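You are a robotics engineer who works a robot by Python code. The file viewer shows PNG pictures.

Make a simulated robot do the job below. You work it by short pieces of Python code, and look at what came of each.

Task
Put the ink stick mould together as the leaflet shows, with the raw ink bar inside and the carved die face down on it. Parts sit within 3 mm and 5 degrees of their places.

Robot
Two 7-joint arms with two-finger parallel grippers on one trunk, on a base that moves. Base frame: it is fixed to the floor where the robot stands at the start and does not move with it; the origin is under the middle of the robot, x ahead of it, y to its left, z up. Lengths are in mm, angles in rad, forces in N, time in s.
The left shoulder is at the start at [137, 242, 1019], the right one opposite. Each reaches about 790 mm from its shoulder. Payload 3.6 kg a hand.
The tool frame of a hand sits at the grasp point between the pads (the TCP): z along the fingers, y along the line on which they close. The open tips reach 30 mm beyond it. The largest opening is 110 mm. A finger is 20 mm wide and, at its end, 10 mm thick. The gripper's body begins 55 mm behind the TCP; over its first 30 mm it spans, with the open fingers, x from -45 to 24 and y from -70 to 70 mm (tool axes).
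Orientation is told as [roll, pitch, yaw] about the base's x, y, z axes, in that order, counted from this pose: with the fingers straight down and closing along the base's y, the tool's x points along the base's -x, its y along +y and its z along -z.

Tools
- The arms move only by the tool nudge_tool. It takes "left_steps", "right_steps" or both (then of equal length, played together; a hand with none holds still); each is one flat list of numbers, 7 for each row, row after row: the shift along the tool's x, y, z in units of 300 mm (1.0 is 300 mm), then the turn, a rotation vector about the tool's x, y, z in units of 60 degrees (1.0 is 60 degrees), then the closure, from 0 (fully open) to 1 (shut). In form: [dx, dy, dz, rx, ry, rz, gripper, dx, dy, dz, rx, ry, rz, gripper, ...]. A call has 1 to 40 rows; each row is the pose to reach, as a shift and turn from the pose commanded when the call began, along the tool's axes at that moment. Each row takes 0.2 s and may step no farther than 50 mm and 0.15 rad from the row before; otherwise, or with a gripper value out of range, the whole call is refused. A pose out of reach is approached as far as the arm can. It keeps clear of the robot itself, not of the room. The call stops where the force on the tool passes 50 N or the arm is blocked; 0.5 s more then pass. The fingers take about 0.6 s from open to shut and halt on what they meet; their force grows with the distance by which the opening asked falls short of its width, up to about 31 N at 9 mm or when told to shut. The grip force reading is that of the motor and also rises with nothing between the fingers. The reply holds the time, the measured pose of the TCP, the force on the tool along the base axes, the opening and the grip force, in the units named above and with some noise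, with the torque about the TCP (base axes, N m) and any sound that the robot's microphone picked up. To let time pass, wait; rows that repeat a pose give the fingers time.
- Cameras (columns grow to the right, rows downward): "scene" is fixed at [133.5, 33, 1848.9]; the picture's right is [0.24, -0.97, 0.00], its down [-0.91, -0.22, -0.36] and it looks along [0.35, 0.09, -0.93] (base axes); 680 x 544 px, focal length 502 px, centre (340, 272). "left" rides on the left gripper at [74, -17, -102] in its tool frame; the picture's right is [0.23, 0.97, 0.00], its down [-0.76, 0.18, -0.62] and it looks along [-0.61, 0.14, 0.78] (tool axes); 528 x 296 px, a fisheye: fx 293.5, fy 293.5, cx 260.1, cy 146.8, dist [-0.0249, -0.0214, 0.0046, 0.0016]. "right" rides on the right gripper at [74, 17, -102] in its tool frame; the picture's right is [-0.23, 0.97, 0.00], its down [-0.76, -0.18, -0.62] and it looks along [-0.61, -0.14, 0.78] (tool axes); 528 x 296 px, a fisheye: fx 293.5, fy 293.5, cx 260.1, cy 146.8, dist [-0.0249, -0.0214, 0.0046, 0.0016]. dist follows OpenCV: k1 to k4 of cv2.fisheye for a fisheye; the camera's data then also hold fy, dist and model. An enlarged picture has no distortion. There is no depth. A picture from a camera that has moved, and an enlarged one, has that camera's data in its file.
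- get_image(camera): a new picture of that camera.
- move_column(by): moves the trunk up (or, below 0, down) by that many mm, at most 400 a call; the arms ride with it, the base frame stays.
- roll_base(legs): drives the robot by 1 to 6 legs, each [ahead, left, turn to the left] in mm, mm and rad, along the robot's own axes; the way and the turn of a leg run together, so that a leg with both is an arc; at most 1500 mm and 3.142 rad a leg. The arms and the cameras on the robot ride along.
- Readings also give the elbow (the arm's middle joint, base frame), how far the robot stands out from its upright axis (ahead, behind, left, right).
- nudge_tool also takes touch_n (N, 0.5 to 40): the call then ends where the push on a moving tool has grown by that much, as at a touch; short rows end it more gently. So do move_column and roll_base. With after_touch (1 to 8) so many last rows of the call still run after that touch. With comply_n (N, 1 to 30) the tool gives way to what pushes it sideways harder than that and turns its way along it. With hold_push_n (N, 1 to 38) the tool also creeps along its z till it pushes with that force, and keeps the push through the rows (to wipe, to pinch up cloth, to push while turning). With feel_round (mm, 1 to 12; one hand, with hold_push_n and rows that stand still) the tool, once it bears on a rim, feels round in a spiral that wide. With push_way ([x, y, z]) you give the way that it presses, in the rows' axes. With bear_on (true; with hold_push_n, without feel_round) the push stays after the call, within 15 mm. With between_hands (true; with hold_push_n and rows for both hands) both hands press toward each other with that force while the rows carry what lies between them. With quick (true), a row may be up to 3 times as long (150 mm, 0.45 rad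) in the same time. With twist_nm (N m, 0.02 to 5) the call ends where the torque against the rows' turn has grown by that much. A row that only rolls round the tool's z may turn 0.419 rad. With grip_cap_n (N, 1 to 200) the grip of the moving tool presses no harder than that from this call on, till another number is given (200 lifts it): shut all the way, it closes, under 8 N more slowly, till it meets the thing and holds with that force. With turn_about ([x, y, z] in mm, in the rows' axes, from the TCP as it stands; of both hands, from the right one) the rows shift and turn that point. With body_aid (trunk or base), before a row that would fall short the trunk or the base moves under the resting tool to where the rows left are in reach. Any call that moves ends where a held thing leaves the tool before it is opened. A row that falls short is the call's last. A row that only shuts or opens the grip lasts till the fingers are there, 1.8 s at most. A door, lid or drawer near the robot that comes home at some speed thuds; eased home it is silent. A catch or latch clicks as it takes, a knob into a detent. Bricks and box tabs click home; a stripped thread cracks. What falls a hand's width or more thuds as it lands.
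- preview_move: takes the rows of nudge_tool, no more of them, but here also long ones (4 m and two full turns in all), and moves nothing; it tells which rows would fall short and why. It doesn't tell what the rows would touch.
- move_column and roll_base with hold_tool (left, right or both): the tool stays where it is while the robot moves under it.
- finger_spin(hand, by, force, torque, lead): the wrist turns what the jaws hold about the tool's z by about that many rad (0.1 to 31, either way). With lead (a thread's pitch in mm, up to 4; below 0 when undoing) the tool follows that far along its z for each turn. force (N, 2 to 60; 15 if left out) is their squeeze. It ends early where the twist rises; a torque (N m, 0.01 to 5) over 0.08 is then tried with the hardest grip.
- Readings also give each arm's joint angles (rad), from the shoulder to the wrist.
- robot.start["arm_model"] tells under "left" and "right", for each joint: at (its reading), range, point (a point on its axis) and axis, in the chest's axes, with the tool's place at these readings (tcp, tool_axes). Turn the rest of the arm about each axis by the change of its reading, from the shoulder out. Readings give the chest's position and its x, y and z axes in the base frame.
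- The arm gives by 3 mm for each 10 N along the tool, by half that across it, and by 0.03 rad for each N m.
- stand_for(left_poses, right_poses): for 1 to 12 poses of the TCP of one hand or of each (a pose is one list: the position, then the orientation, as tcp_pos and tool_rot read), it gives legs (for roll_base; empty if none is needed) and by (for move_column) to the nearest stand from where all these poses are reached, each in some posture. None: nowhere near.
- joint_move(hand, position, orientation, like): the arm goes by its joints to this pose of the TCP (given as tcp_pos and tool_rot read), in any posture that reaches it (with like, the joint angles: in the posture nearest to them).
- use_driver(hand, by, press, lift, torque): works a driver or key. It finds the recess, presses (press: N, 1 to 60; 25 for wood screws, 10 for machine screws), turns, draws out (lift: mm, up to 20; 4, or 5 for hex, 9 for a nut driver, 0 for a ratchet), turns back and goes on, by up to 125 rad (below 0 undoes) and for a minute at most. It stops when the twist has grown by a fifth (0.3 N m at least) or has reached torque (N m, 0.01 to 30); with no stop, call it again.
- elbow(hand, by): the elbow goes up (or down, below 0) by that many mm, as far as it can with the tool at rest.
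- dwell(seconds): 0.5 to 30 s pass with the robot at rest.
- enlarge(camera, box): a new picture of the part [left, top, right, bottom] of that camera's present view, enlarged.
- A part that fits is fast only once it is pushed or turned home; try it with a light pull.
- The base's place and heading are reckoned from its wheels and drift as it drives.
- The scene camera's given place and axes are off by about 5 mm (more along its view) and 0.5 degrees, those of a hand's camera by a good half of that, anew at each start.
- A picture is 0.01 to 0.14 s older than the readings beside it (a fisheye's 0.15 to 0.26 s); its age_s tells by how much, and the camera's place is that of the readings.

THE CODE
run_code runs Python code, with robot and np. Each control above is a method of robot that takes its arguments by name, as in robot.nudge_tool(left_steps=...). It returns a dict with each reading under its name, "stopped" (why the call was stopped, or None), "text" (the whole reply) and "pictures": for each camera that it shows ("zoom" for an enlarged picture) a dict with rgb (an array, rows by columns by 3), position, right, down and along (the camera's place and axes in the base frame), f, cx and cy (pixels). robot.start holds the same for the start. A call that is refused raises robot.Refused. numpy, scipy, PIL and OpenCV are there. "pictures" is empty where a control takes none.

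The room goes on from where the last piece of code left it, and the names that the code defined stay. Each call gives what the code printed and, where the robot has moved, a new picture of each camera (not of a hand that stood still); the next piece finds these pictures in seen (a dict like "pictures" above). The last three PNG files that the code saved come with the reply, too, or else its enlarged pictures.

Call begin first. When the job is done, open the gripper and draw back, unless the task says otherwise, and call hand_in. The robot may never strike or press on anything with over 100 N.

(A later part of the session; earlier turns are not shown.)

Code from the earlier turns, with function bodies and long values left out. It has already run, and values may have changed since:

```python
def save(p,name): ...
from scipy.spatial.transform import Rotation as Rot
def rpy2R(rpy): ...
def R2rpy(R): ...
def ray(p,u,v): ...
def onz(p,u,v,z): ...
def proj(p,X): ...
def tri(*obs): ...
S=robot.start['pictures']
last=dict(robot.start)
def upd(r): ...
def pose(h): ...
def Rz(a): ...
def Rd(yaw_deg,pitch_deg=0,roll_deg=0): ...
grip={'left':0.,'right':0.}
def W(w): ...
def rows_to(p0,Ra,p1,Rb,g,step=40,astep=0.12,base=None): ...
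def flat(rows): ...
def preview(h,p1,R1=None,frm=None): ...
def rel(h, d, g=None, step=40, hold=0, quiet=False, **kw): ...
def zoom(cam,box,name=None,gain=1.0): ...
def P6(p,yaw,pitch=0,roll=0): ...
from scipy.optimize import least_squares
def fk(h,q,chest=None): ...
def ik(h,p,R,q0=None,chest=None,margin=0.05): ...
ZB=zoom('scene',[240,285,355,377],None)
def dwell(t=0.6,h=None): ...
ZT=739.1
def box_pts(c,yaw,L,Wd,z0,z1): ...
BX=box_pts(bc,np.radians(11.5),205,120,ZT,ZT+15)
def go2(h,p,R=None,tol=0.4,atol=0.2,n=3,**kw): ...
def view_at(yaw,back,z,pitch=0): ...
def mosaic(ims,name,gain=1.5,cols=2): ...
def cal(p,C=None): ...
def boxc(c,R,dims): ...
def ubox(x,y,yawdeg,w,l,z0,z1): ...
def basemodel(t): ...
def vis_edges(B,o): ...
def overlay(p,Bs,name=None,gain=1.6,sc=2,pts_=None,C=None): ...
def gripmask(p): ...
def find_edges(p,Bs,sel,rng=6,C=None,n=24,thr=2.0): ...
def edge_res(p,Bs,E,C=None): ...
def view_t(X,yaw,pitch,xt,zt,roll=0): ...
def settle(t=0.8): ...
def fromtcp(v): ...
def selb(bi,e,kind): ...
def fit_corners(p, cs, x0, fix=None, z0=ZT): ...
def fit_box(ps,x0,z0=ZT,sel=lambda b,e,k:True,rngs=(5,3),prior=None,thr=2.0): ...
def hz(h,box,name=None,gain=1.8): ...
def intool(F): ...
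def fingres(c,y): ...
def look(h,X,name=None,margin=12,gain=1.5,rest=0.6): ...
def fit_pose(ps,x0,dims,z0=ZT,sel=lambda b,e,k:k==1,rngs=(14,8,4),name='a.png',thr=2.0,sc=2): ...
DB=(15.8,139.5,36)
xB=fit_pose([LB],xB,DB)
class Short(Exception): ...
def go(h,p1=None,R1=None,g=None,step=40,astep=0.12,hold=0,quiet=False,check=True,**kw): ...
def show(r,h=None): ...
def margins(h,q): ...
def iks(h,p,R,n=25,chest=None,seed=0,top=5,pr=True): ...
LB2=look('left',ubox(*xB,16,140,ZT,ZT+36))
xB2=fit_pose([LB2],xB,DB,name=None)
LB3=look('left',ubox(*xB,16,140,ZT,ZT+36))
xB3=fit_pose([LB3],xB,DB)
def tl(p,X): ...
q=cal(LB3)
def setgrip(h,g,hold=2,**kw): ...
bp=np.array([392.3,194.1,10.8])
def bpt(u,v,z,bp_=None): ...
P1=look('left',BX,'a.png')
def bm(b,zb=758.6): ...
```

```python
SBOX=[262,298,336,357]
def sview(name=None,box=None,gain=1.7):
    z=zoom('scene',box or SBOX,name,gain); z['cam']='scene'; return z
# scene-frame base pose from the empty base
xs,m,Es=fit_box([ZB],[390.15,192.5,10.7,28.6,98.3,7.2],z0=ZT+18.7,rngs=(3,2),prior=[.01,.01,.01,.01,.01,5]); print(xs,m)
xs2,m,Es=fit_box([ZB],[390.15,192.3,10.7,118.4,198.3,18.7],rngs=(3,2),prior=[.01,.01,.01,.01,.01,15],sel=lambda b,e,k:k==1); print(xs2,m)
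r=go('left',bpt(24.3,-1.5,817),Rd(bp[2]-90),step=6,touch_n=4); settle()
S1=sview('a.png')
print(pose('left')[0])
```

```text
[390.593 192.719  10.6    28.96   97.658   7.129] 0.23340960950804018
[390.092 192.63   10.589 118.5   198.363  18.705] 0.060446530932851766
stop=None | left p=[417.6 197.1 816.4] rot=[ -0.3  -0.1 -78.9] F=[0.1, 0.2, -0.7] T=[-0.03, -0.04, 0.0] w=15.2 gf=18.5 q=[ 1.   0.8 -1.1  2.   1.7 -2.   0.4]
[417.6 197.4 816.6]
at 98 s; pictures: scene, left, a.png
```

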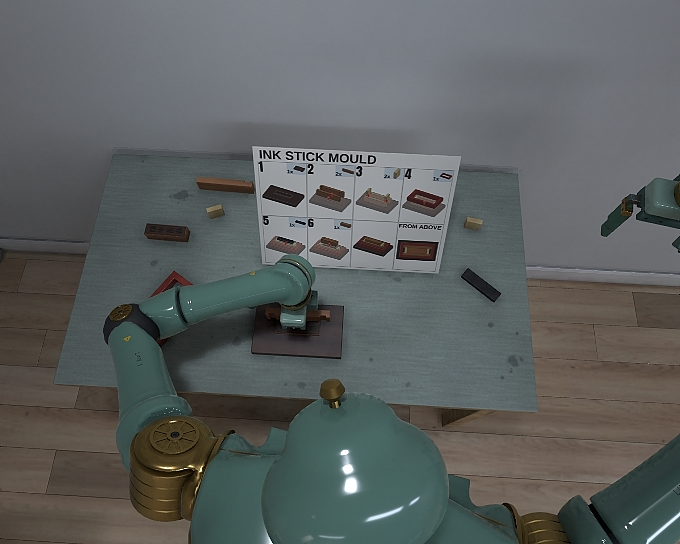

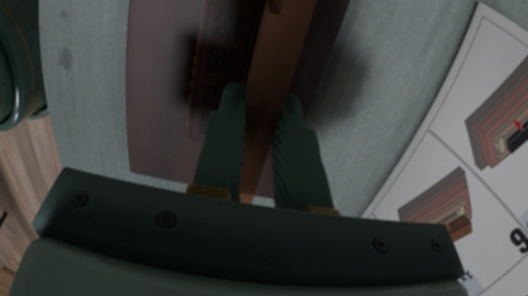

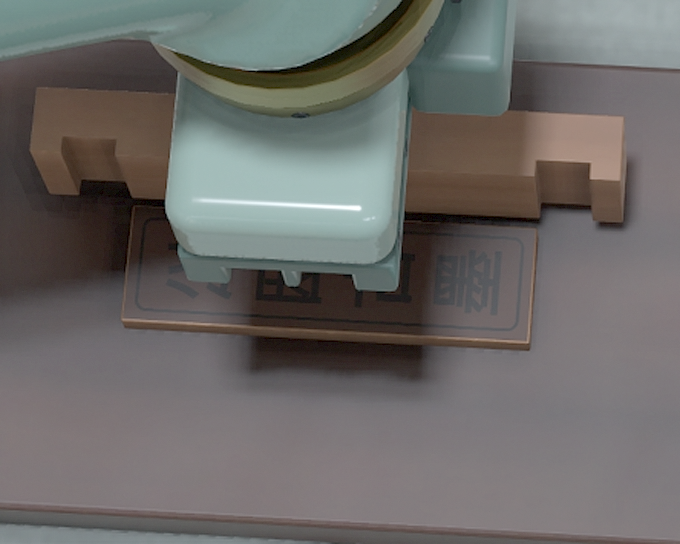

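```python
sb=np.array([390.1,192.6,10.6]); ZBS=757.8
def uvb(p,u,v,h,b=None):
    b=sb if b is None else b
    return (Rz(np.radians(b[2])).T@(onz(cal(p),u,v,ZBS+h)-[b[0],b[1],0]))[:2].round(2)
for n,uv,h in [('raised',(132,205),7.2),('raised',(537,227),7.2),('raised',(122,320),7.2),('raised',(529,341),7.2),('top',(37,87),45.5),('top',(29,149),45.5),('top',(625,116),45.5),('top',(620,180),45.5),('bot',(49,193),10),('bot',(623,223),10),('bot',(132,197),10),('bot',(540,218),10)]:
    print(n,uvb(S1,*uv,h))
def sbox(u,v,dyaw,w,l,h0,h1):
    c=bpt(u,v,0,sb); return ubox(c[0],c[1],sb[2]+dyaw,w,l,ZBS+h0,ZBS+h1)
def fit_s(p,x0,w,l,h0,h1,sel=lambda b,e,k:k==1,rngs=(8,4,3),keep=None,name=None,extra=[],thr=2.0):
    x=np.array(x0,float); M=lambda x:[sbox(x[0],x[1],x[2],w,l,h0,h1)]
    for rng in rngs:
        E=find_edges(p,M(x),sel,rng,n=50,thr=thr)
        if keep: E=[e for e in E if keep(e)]
        s=least_squares(lambda x:np.r_[edge_res(p,M(x),E),(x-x0)*0.05],x,loss='cauchy',f_scale=0.7); x=s.x
    if name: overlay(p,M(x)+extra,name,pts_=[e[3] for e in E])
    print('scene fit u,v,yaw',x.round(2),'med',round(float(np.median(np.abs(s.fun))),2),len(E)); return x
RP=sbox(0,0,0,28.7,98.3,0,7.2)
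x=fit_s(S1,[24.5,0,0],15.7,138.8,10,45.5,keep=lambda e:not 150<e[3][0]<420,name='a.png',extra=[RP])
P2=look('left',ubox(*bpt(8,10,0)[:2],10.8,60,130,760,800),'b.png',gain=2,rest=0)
```

```text
raised [14.77 49.45]
raised [ 14.89 -49.09]
raised [-13.85  48.91]
raised [-13.4  -49.18]
top [31.73 69.22]
top [16.47 69.42]
top [ 32.56 -70.02]
top [ 16.89 -69.86]
bot [15.84 69.43]
bot [ 16.31 -69.93]
bot [16.   49.25]
bot [ 16.41 -49.81]
scene fit u,v,yaw [24.15  0.04  0.17] med 0.43 76
at 98 s; pictures: a.png, b.png
```

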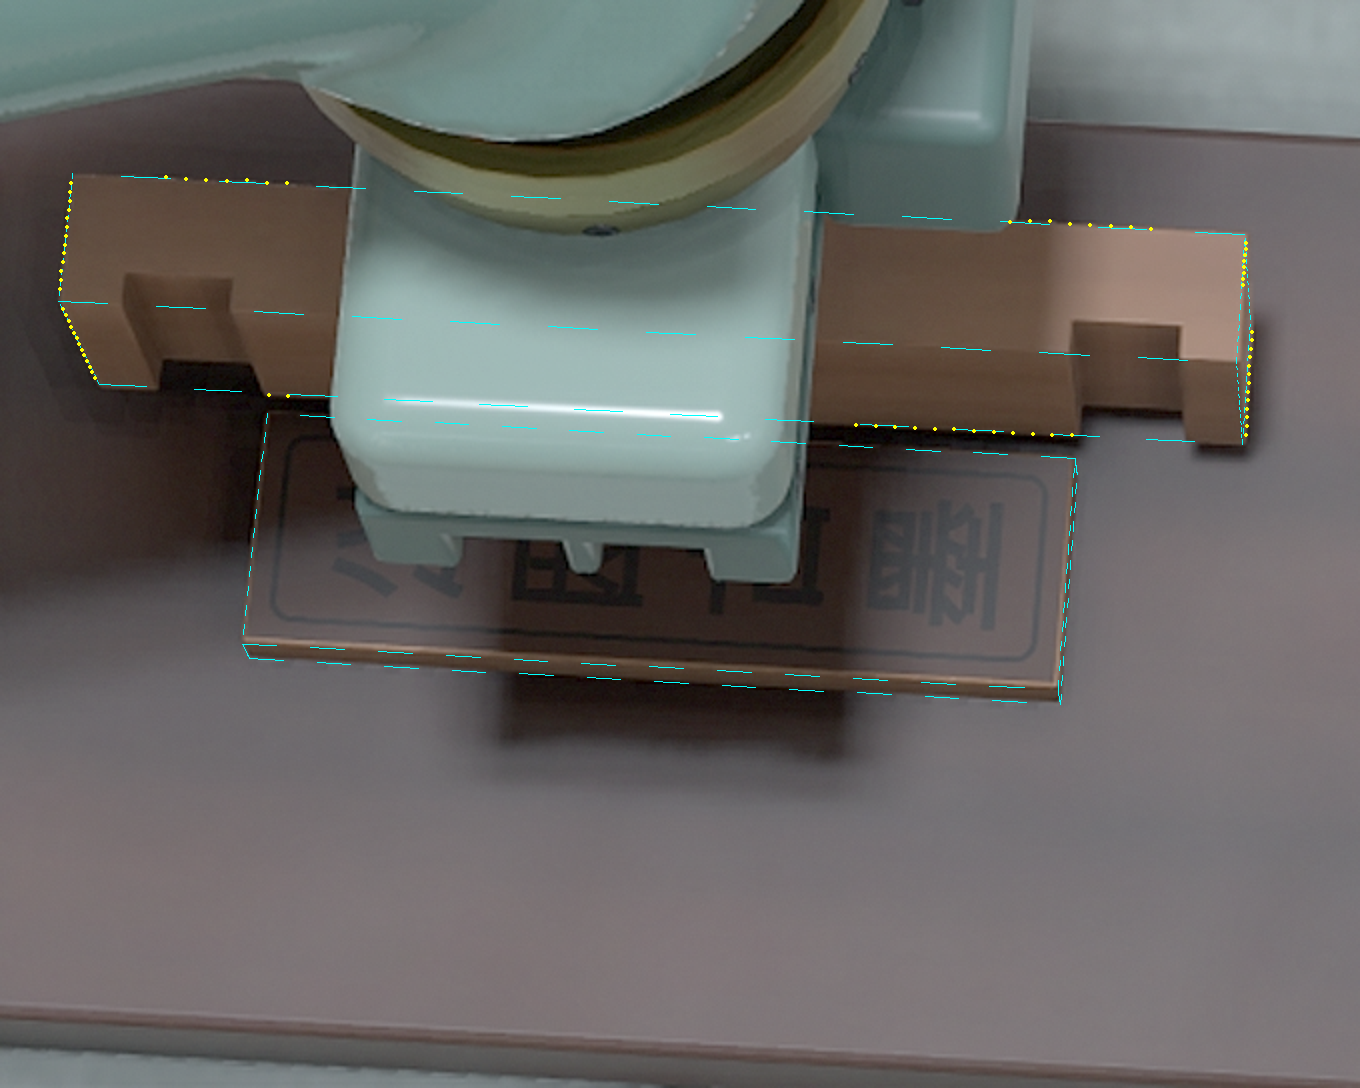

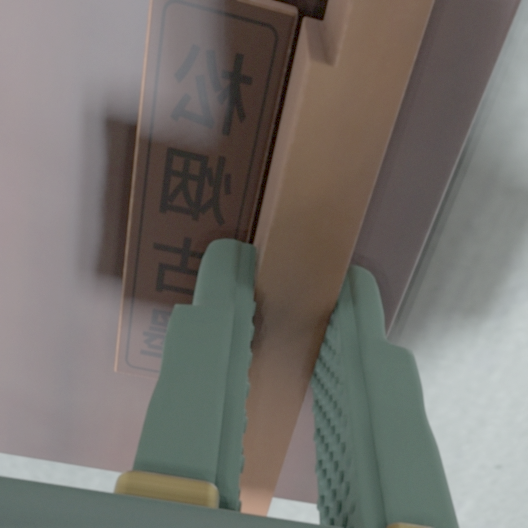

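```python
def rel(h,d,g=None,step=40,hold=0,quiet=False,dyaw=0,**kw):
    p0,Ra=pose(h)
    return go(h,p0+np.array(d,float),Rz(np.radians(dyaw))@Ra,g,step,hold=hold,quiet=quiet,**kw)
r=rel('left',[0,0,-13],step=1.0,touch_n=2.5); r=dwell(0.8,'left')
S2=sview()
x=fit_s(S2,[24,0,0],15.7,138.8,0,35.5,keep=lambda e:not 150<e[3][0]<420,name='a.png',extra=[RP])
```

```text
stop=stopped in row 12 (left hand): the force on the tool changed by as much as was asked; the  | left p=[416.9 198.  806.8] rot=[ -0.2  -0.1 -78.8] F=[0.1, -0.2, 1.9] T=[-0.08, -0.05, 0.03] w=15.2 gf=19.2 q=[ 0.9  0.8 -1.1  2.   1.7 -2.   0.4]
stop=None | left p=[416.9 198.  806.7] rot=[ -0.2  -0.1 -78.9] F=[0.4, 0.5, 0.5] T=[-0.08, -0.07, 0.05] w=15.2 gf=18.5 q=[ 0.9  0.8 -1.1  2.   1.7 -2.   0.4]
scene fit u,v,yaw [25.01  0.07  0.25] med 0.28 70
at 102 s; pictures: scene, left, a.png
```

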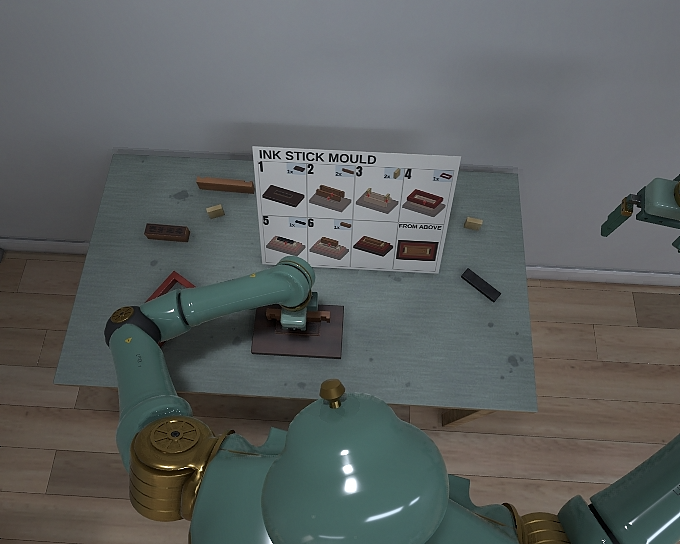

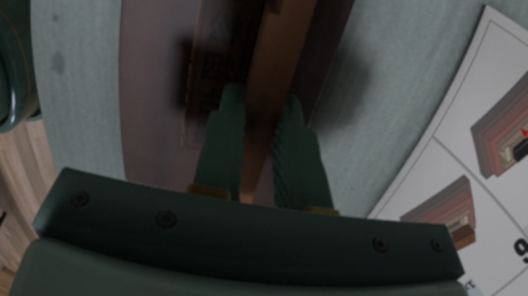

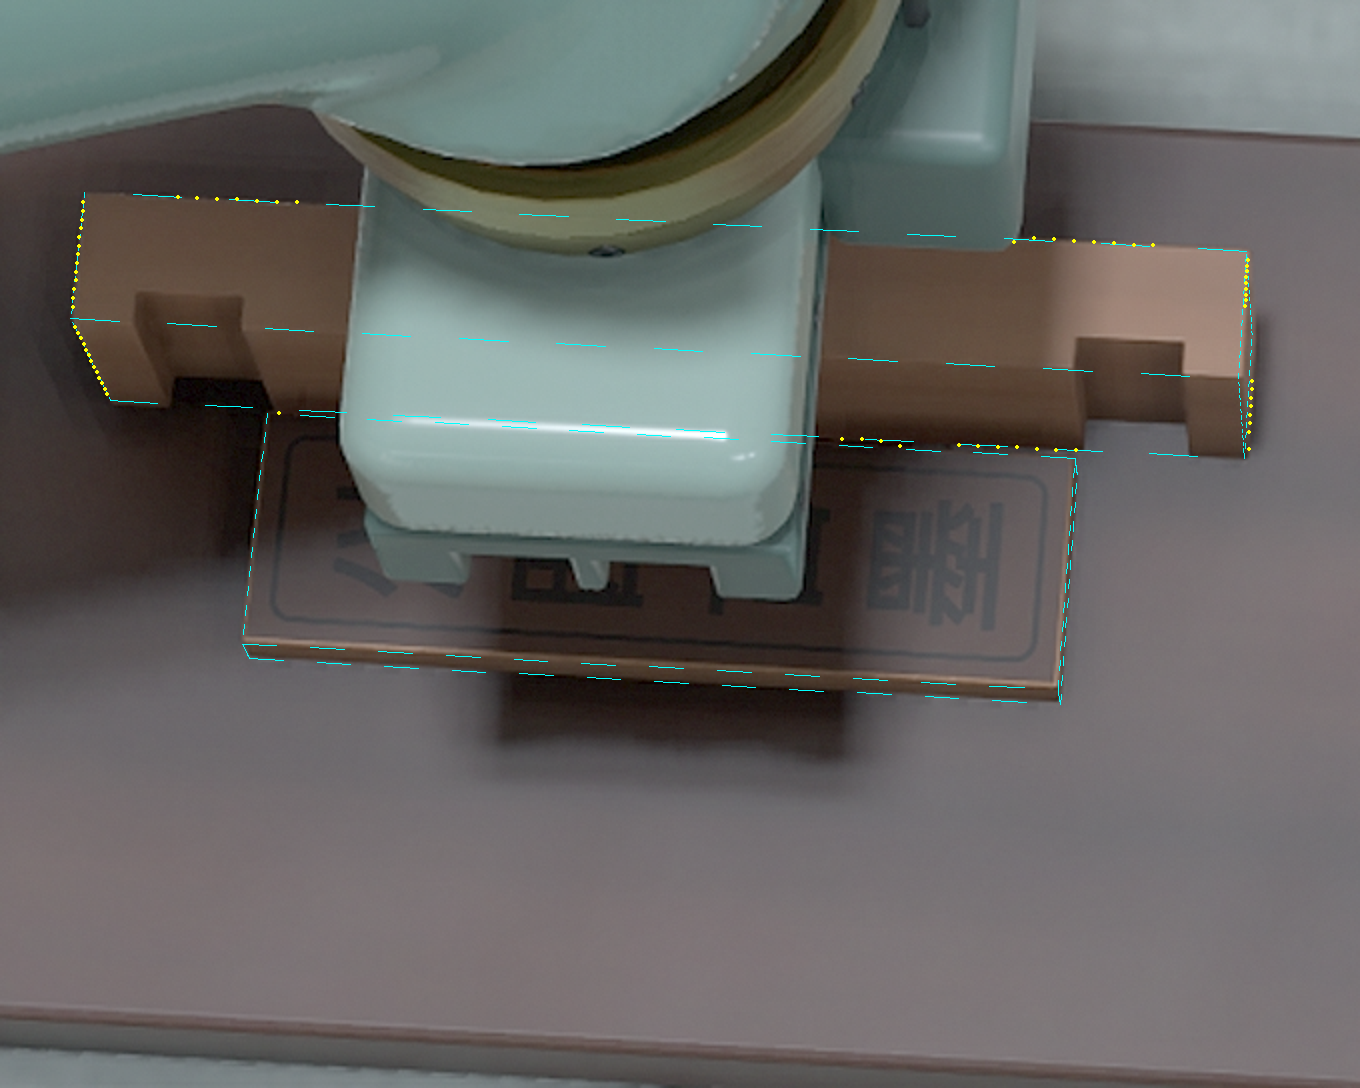

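```python
def duv(u,v,z=0): return Rz(np.radians(sb[2]))@np.array([u,v,z],float)
r=rel('left',duv(-1.0,0,0.8),dyaw=-0.25,hold=2); settle()
S2=sview(); x=fit_s(S2,[24,0,0],15.7,138.8,0.3,35.8,keep=lambda e:not 150<e[3][0]<420); print(pose('left')[0])
G=fromtcp(hz('left',[255,0,325,50],'a.png',gain=2.2))
```

```text
stop=None | left p=[416.9 196.6 806.7] rot=[ -0.2  -0.1 -79.4] F=[0.3, -0.2, 0.2] T=[0.0, -0.02, 0.01] w=15.2 gf=18.9 q=[ 0.9  0.8 -1.1  2.   1.7 -2.   0.4]
scene fit u,v,yaw [24.06 -0.12  0.29] med 0.26 70
[417.  196.7 806.7]
at 103 s; pictures: scene, a.png
```

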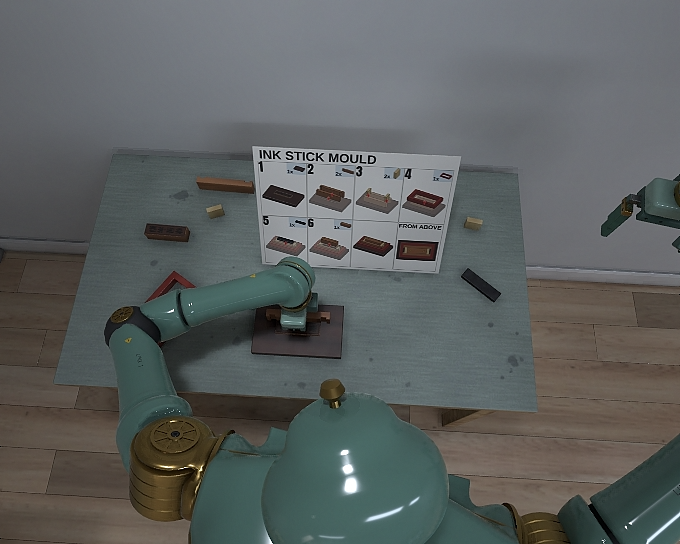

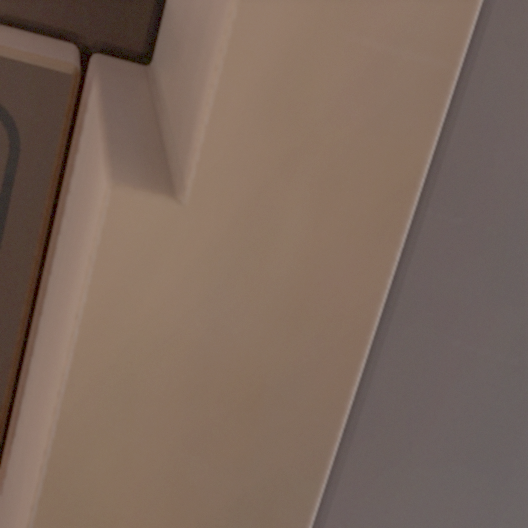

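```python
q=cal(G); zt=G['tool'][0][2]-12
for uv in [(106,184),(185,201),(428,166),(90,54)]: print(tl(G,onz(q,*uv,zt)))
for uv in [(90,54),(150,65)]: print('bot',tl(G,onz(q,*uv,zt-36)))
for uv in [(80,72),(0,52),(10,440)]: print('raised',tl(G,onz(q,*uv,zt-29)))
r=rel('left',[0,0,-0.8],hold=2)
r=setgrip('left',W(27),hold=3)
r=rel('left',[0,0,30],step=8); r=rel('left',[0,0,50])
S2=sview(); x=fit_s(S2,[24,0,0],15.7,138.8,0,35.5,keep=lambda e:not 100<e[3][0]<420,name='a.png',extra=[RP])
```

```text
[50.485 -7.818 11.923]
[50.634 -3.633 11.91 ]
[55.065  8.04  11.866]
[ 56.049 -10.063  11.918]
bot [50.434 -7.902 47.923]
bot [50.712 -3.888 47.911]
raised [50.409 -8.692 40.926]
raised [ 50.349 -13.841  40.941]
raised [26.946 -7.96  40.97 ]
stop=None | left p=[417.  196.7 806.7] rot=[ -0.2  -0.1 -79.5] F=[-0.5, 0.4, 0.0] T=[0.0, -0.02, 0.02] w=15.2 gf=19.3 q=[ 0.9  0.8 -1.1  2.   1.7 -2.   0.4]
stop=None | left p=[417.4 196.6 805.7] rot=[ -0.2  -0.1 -79.5] F=[0.0, 0.8, -0.3] T=[-0.03, 0.01, -0.02] w=27.1 gf=0.0 q=[ 0.9  0.8 -1.1  2.   1.7 -2.   0.4]
stop=None | left p=[415.7 196.4 837.8] rot=[ -0.2  -0.1 -79.5] F=[0.2, 0.7, 0.0] T=[-0.03, 0.02, 0.01] w=27.1 gf=0.1 q=[ 1.   0.8 -1.1  2.   1.8 -2.1  0.4]
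stop=None | left p=[415.8 196.2 888.2] rot=[ -0.2  -0.2 -79.3] F=[-0.3, -0.1, 0.7] T=[0.03, 0.04, 0.02] w=27.1 gf=0.1 q=[ 1.2  0.8 -1.2  2.1  2.  -2.1  0.5]
scene fit u,v,yaw [23.7  -0.17 -0.11] med 0.26 72
at 107 s; pictures: scene, left, a.png
```

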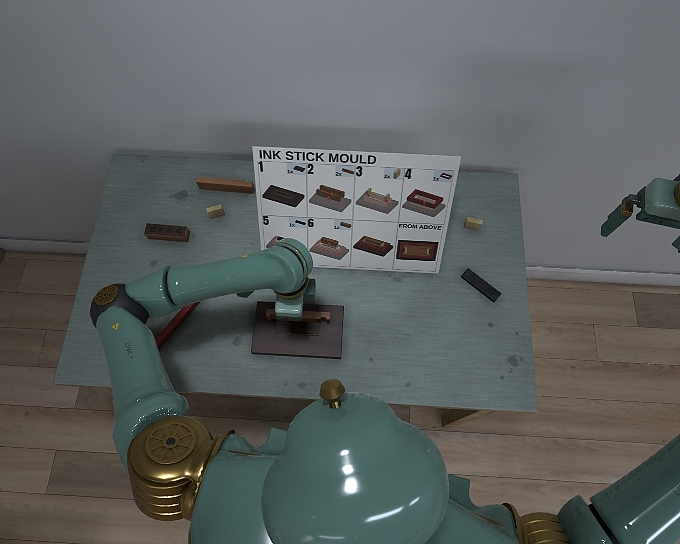

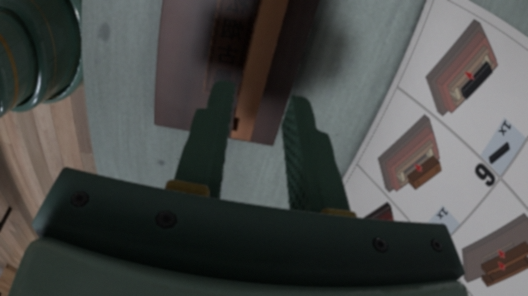

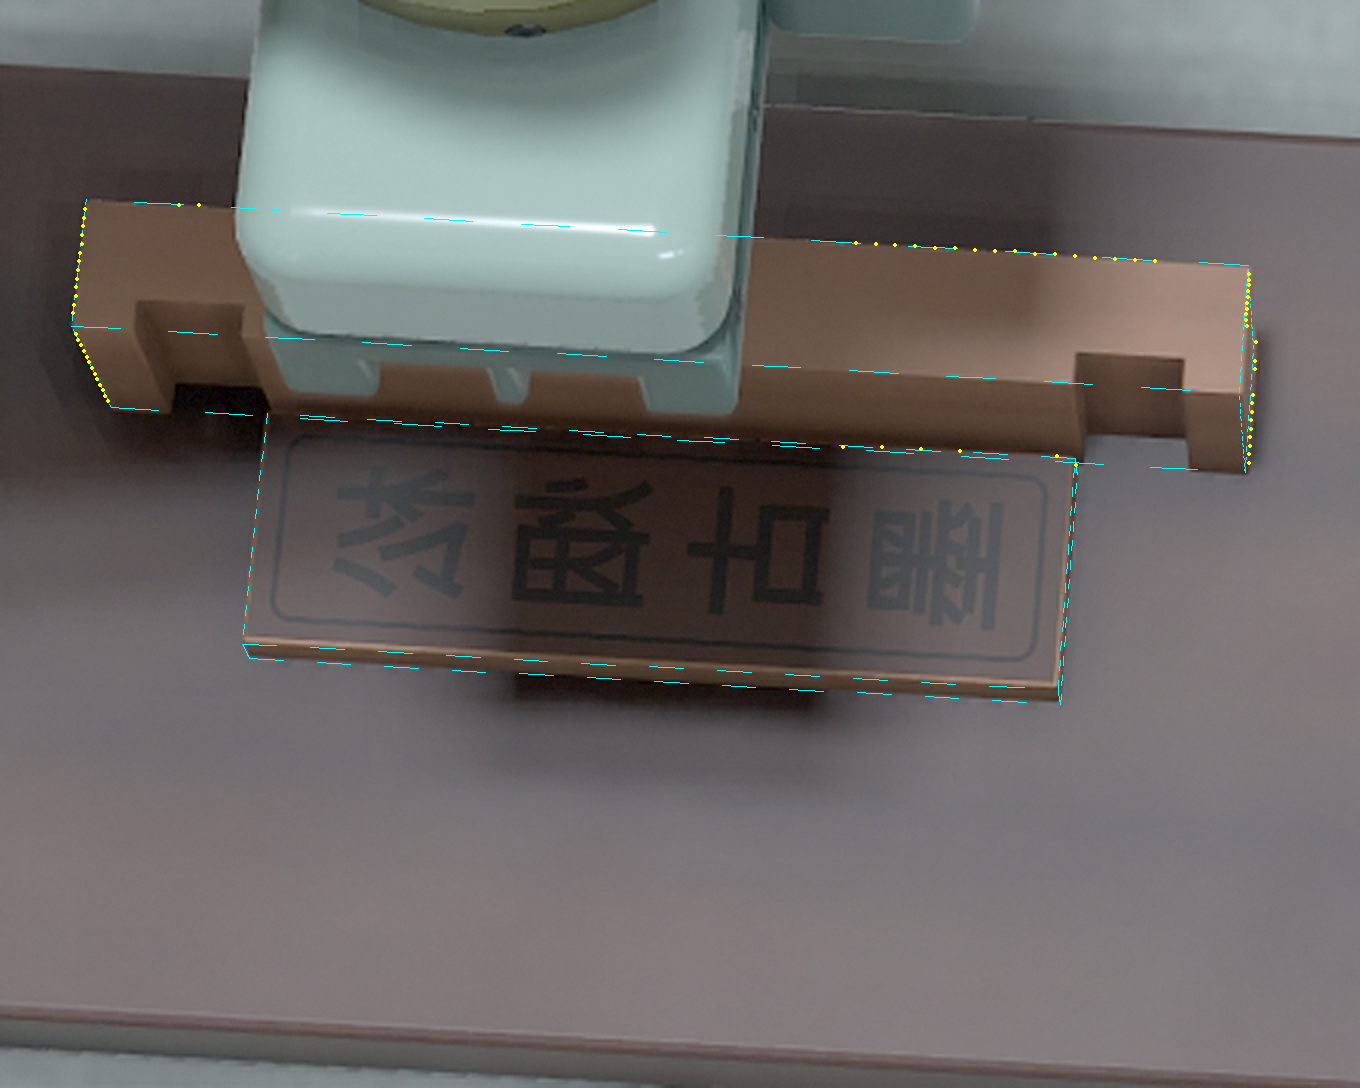

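```python
s0=S['scene']; a=onz(s0,262,265,ZT); b=onz(s0,438,273,ZT); print(a,b,np.linalg.norm(a-b))
for z in range(900,1020,20):
    c=onz(s0,253,147,z); d=onz(s0,461,156,z); print(z,c.round(0),d.round(0),np.linalg.norm(c-d).round(0))
def chest_at(z):
    # rough: from two readings
    t=(z-1025.5)/(1154.9-1025.5); ang=np.arcsin(0.3276)+(np.arcsin(0.1784)-np.arcsin(0.3276))*t
    return np.array([118.6+(66-118.6)*t,0,z]),Rot.from_euler('y',ang).as_matrix()
for z in (1000,960,920):
    print(z); o=iks('left',np.array([704.5,471,786]),Rd(-82),n=6,chest=chest_at(z),top=3)
```

```text
[524.075 320.821 739.1  ] [604.463 -89.592 739.1  ] 418.2120731202927
900 [736. 383. 900.] [824. -74. 900.] 465.0
920 [723. 375. 920.] [809. -71. 920.] 455.0
940 [710. 368. 940.] [795. -69. 940.] 445.0
960 [698. 361. 960.] [780. -67. 960.] 435.0
980 [685. 353. 980.] [766. -65. 980.] 426.0
1000 [ 672.  346. 1000.] [ 751.  -62. 1000.] 416.0
1000
0.24 [ 1.82  0.5  -0.93  0.28  1.63 -1.98 -1.05] [432. 370. 977.]
0.24 [ 1.82  0.5  -0.95  0.28  1.65 -1.98 -1.05] [432. 370. 978.]
0.24 [1.77 0.34 0.42 0.28 2.08 2.06 0.57] [438. 357. 973.]
960
0.6 [ 1.88  0.68 -1.11  0.63  1.95 -2.16 -0.78] [422. 417. 939.]
0.6 [ 1.99  0.7  -1.46  0.63  2.15 -2.02 -0.83] [420. 421. 958.]
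0.6 [ 2.05  0.7  -1.63  0.63 -2.16  1.95  1.  ] [419. 421. 967.]
920
0.7 [ 2.2   0.78 -1.7   0.78 -2.16  2.03  1.03] [418. 441. 949.]
0.67 [ 2.07  0.78 -1.36  0.78  2.19 -2.19 -0.67] [421. 440. 927.]
0.67 [ 2.07  0.78 -1.36  0.78  2.19 -2.19 -0.67] [421. 440. 927.]
at 107 s; pictures: none, as the robot has not moved
```

```python
r=go('left',[500,480,880],Rd(-81),g=W(44))
r=upd(robot.move_column(by=-(last['chest position'][2]-972),hold_tool='left')); show(r); print(r['chest position'],r['left_elbow'],r['stands out'])
xA=np.array([704.5,471,8.4])
preview('left',[*xA[:2],830],Rd(xA[2]-90))
```

```text
stop=None | left p=[498.4 480.9 879.5] rot=[  0.3  -0.3 -81. ] F=[-0.7, 0.0, 0.2] T=[-0.01, 0.0, 0.0] w=44.3 gf=0.0 q=[ 1.   1.1 -0.8  1.4  1.9 -1.9 -0.6]
stop=None | left p=[499.1 479.3 880.9] rot=[  0.4  -0.2 -81.1] F=[-0.9, -1.1, 0.7] T=[-0.01, -0.03, -0.03] w=44.3 gf=0.1 q=[ 1.6  1.4 -0.8  1.8  2.6 -2.6 -0. ] | right p=[ 581.7 -354.1  964.8] rot=[ 0.2  0.1 -0.1] F=[-0.5, 0.2, -0.2] T=[0.01, 0.03, 0.01] w=110.0 gf=0.2 q=[ 2.6  1.  -1.9  1.5  2.7 -2.3  1.4]
[144.2, 0.1, 970.3] [240.2, 546.9, 957.6] [632.0, 270.0, 609.0, 550.0]
every row is in reach
at 112 s; pictures: scene, right, left
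```

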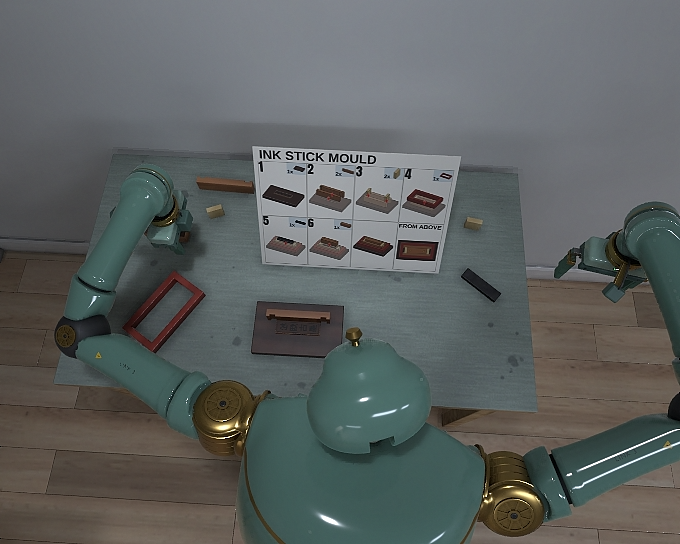

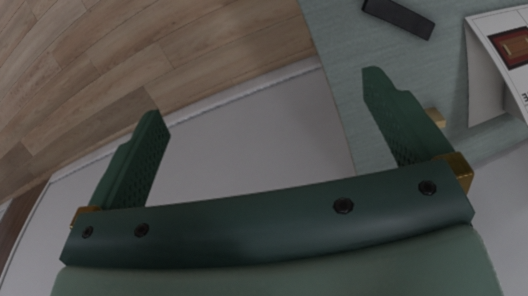

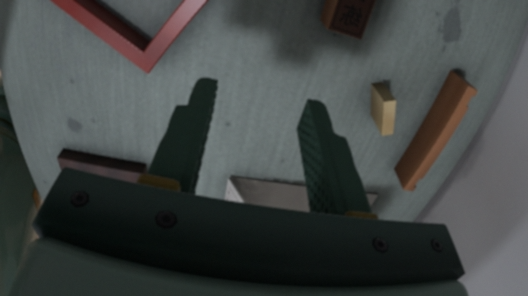

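```python
r=go('left',[*xA[:2],850],Rd(xA[2]-90),step=25)
r=go('left',[*xA[:2],822],Rd(xA[2]-90),step=10,touch_n=6)
LA=look('left',ubox(*xA,16,140,ZT,ZT+36))
xA2=fit_pose([LA],xA,DB,sel=lambda b,e,k:k==1 and abs(e[0]-e[1])!=4); print(tl(LA,[*xA2[:2],ZT+36]), last['left_elbow'])
```

```text
stop=None | left p=[705.  471.5 847.6] rot=[ -0.3   0.1 -81.6] F=[0.0, 0.6, 0.2] T=[-0.02, 0.01, 0.0] w=44.3 gf=0.1 q=[ 2.   0.6 -0.9  0.5  1.8 -2.3 -0.7]
stop=None | left p=[705.4 470.8 820.2] rot=[ -0.1   0.5 -81.6] F=[-0.3, 0.4, 0.1] T=[-0.02, 0.0, -0.02] w=44.3 gf=0.0 q=[ 1.9  0.6 -0.9  0.6  1.8 -2.3 -0.7]
fit [706.79 471.54   8.24] med 0.53 n 52
[-2.262  1.477 47.282] [426.8, 407.9, 953.0]
at 117 s; pictures: scene, left, a.png
```

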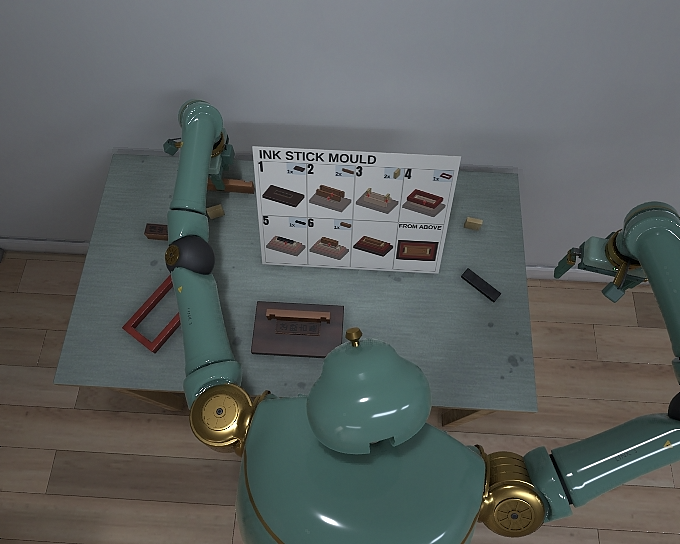

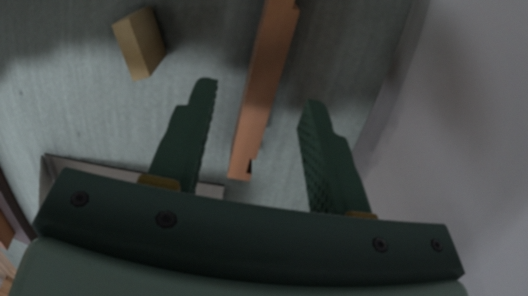

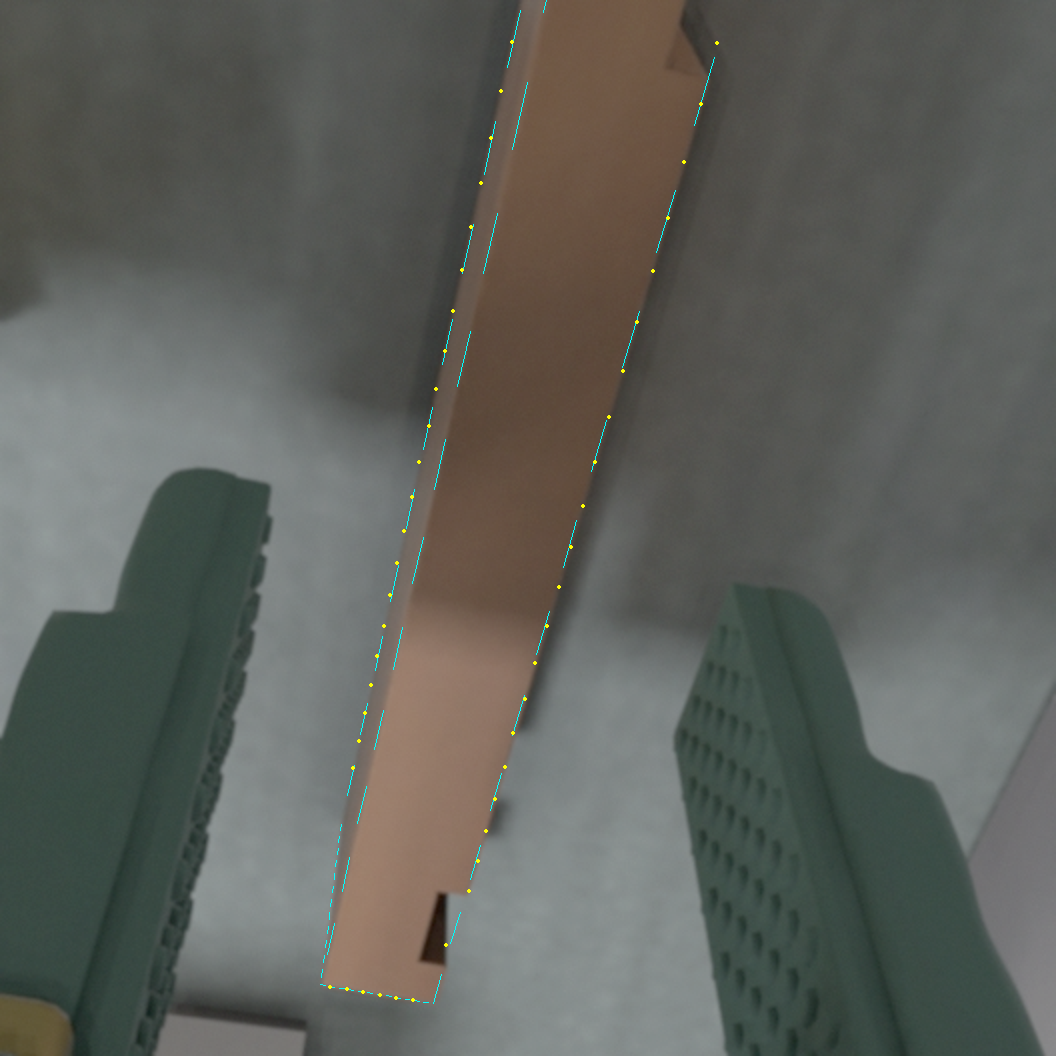

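```python
q=cal(LA)
for uv in [(666/2,68/2),(438/2,892/2)]: print(tl(LA,onz(q,*uv,ZT+36)))
show(last|{'text':''},'left')
r=go('left',[xA2[0]+0.2,xA2[1]-0.5,786.5],Rd(xA2[2]-90),step=8,touch_n=6)
LA=look('left',ubox(*xA,16,140,ZT,ZT+36))
xA3=fit_pose([LA],xA2,DB,sel=lambda b,e,k:k==1 and abs(e[0]-e[1])!=4 and e not in[(4,5),(6,7)]); print(tl(LA,[*xA3[:2],ZT+36]));show(last|{'text':''},'left')
```

```text
[48.213  5.551 47.682]
[-51.901   5.758  46.881]
stop=None | left p=[705.1 473.2 822.4] rot=[ -0.1   0.5 -81.6] F=[-0.5, 0.2, 0.3] T=[-0.01, 0.01, 0.01] w=44.3 gf=0.0 q=[ 1.9  0.6 -0.9  0.6  1.8 -2.3 -0.7]
    ['']
stop=None | left p=[705.7 469.9 785.4] rot=[  0.1  -0.2 -81.5] F=[0.1, 0.8, -0.1] T=[-0.01, 0.0, 0.03] w=44.3 gf=0.1 q=[ 1.8  0.6 -0.9  0.6  1.8 -2.2 -0.8]
fit [705.64 471.38   8.34] med 0.2 n 45
[ 1.809  0.095 10.195]
stop=None | left p=[705.8 469.6 785.3] rot=[  0.1  -0.2 -81.6] F=[0.9, -0.5, -0.8] T=[0.02, -0.04, -0.03] w=44.3 gf=0.0 q=[ 1.8  0.6 -0.9  0.6  1.8 -2.2 -0.8]
    ['']
at 119 s; pictures: scene, left, a.png
```

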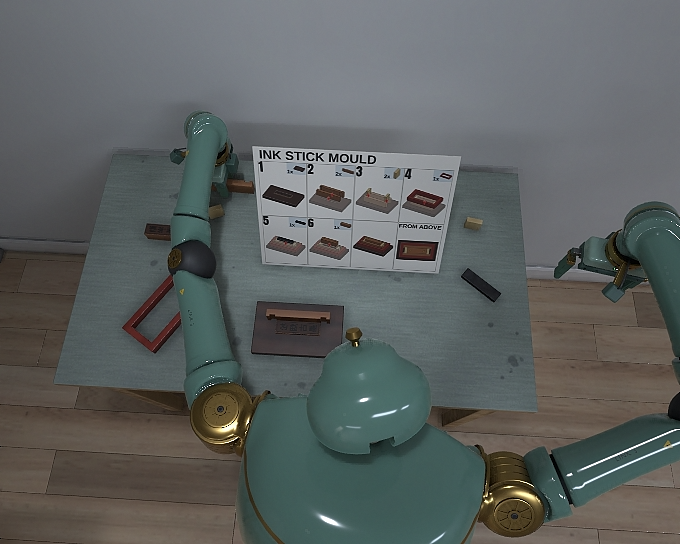

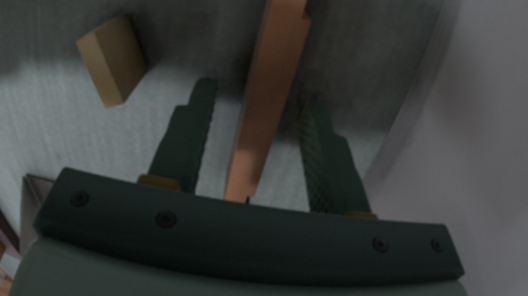

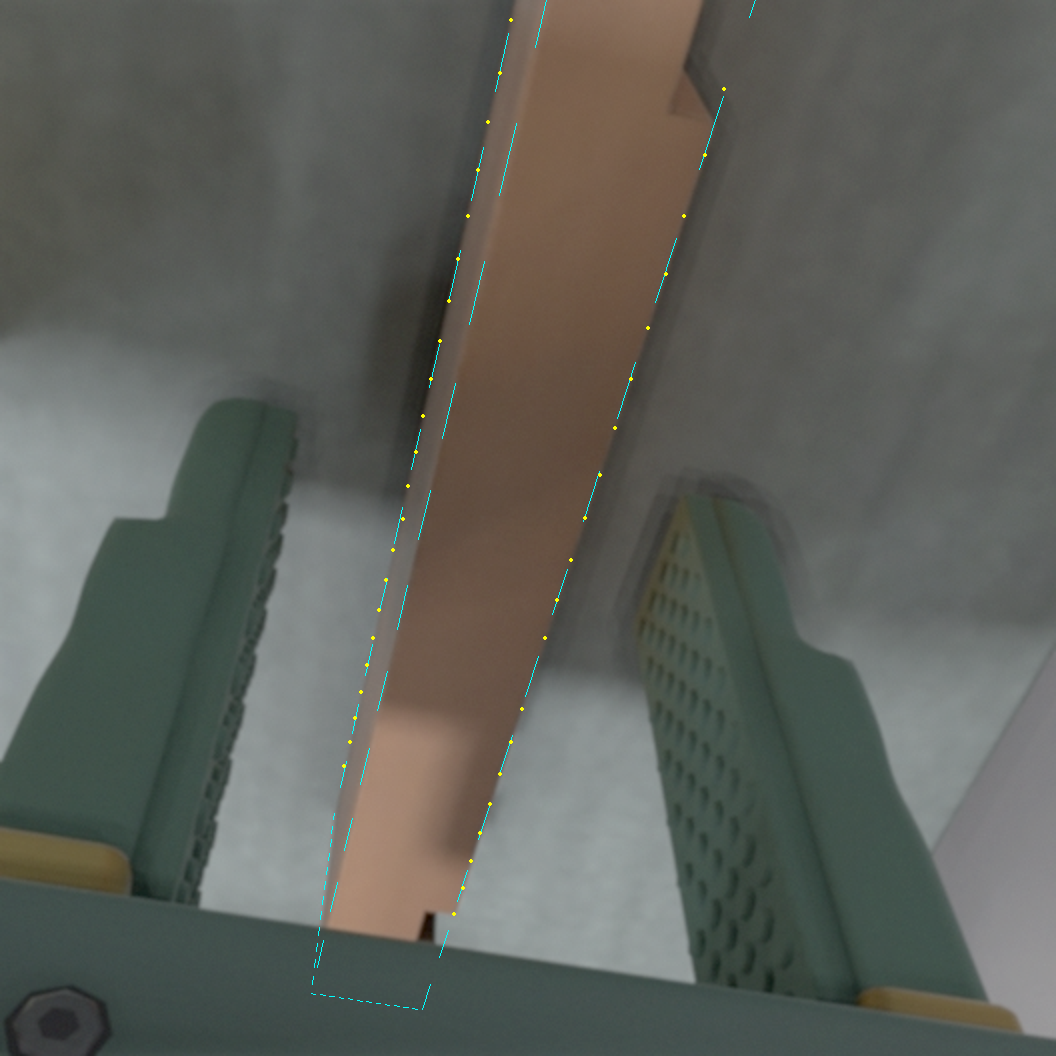

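```python
q=cal(LA)
for uv in [(669/2,112/2),(425/2,911/2)]: print(tl(LA,onz(q,*uv,ZT+36)))
r=setgrip('left',W(22)); r=setgrip('left',1.0,grip_cap_n=20)
r=rel('left',[0,0,12],step=6); r=rel('left',[-5,0,55],step=20)
r=go('left',[480,480,880],Rd(-81),step=30)
r=upd(robot.move_column(by=170,hold_tool='left')); show(r); print(r['chest position'],r['left_elbow'])
```

```text
[51.973  4.173 10.048]
[-47.617   4.237  10.347]
stop=None | left p=[707.7 468.2 785.9] rot=[ -0.1  -0.2 -81.6] F=[0.2, -0.4, -0.8] T=[0.01, -0.01, 0.01] w=22.4 gf=0.0 q=[ 1.8  0.6 -0.9  0.6  1.8 -2.2 -0.8]
stop=None | left p=[706.5 469.1 785.1] rot=[ -0.1  -0.1 -81.5] F=[1.1, -0.3, -0.3] T=[-0.01, 0.03, 0.03] w=15.3 gf=18.9 q=[ 1.8  0.6 -0.9  0.6  1.8 -2.2 -0.8]
stop=None | left p=[707.5 469.4 796.3] rot=[ -0.1   0.  -81.6] F=[0.1, 0.3, -0.8] T=[0.0, -0.04, 0.0] w=15.3 gf=19.8 q=[ 1.8  0.6 -0.9  0.6  1.8 -2.2 -0.8]
stop=None | left p=[702.1 468.1 852.8] rot=[ -0.1  -0.1 -81.5] F=[-0.3, 0.6, -0.4] T=[-0.05, 0.02, 0.0] w=15.3 gf=19.5 q=[ 1.9  0.6 -0.9  0.6  1.9 -2.4 -0.7]
stop=None | left p=[480.  480.4 879.2] rot=[  0.1  -0.1 -81.1] F=[0.7, 0.0, -0.3] T=[-0.03, 0.05, 0.01] w=15.3 gf=19.4 q=[ 1.8  1.5 -1.1  1.8  2.6 -2.5 -0.1]
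stop=None | left p=[480.2 481.1 877.9] rot=[  0.1  -0.1 -81.1] F=[-0.3, 0.6, -0.7] T=[-0.04, -0.01, 0.04] w=15.3 gf=19.5 q=[ 1.3  1.3 -1.2  1.6  2.  -1.8 -0.6] | right p=[ 581.7 -354.9 1132.1] rot=[ 0.2 -0.3  0.1] F=[0.7, 0.1, 0.1] T=[-0.01, 0.0, 0.01] w=110.0 gf=0.1 q=[ 2.3  0.7 -1.9  1.1  2.7 -2.2  1.2]
[68.4, -0.6, 1142.0] [194.2, 534.4, 1098.7]
at 129 s; pictures: scene, right, left
```

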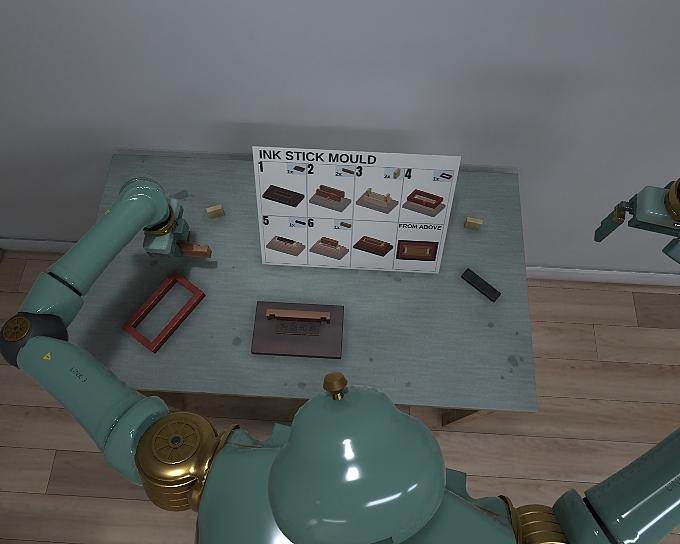

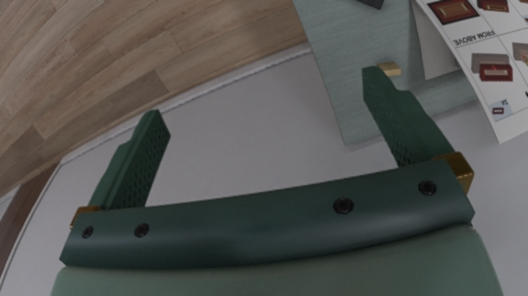

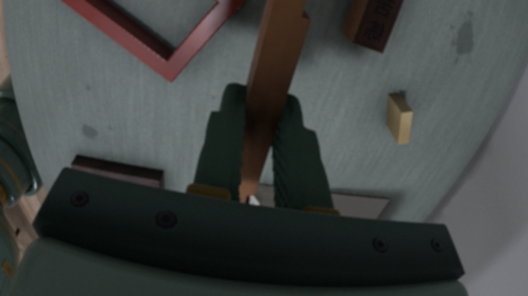

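```python
r=go('left',[400,380,880],Rd(bp[2]-90))
r=go('left',bpt(-24,-3.6,865),Rd(bp[2]-90),step=30)
r=go('left',bpt(-24,-3.6,816),Rd(bp[2]-90),step=8,touch_n=4); settle()
S1=sview()
x=fit_s(S1,[-24,0,0],15.7,138.8,11,46.5,keep=lambda e:not 150<e[3][0]<430,name='a.png',extra=[RP]); print(pose('left')[0])
G=fromtcp(hz('left',[230,0,370,100],'b.png',gain=2.2))
```

```text
stop=None | left p=[398.7 381.  880.8] rot=[  0.4  -0.1 -79.2] F=[-0.5, 0.6, -0.1] T=[-0.02, 0.0, 0.0] w=15.3 gf=19.6 q=[ 1.3  1.4 -1.3  2.1  1.9 -1.8 -0.1]
stop=None | left p=[368.6 184.6 865.2] rot=[ -0.1   0.2 -79.2] F=[0.1, -0.2, -0.5] T=[0.02, -0.01, -0.05] w=15.3 gf=19.2 q=[ 1.4  0.9 -1.5  2.3  1.9 -1.9  0.7]
stop=None | left p=[370.8 186.4 816.9] rot=[ -0.1   0.1 -79.2] F=[0.2, 0.7, -0.1] T=[-0.02, 0.02, 0.03] w=15.3 gf=19.5 q=[ 1.2  0.9 -1.5  2.2  1.7 -1.9  0.6]
scene fit u,v,yaw [-23.02   0.78  -0.03] med 0.32 69
[370.2 186.6 816.5]
at 135 s; pictures: scene, left, a.png, b.png
```

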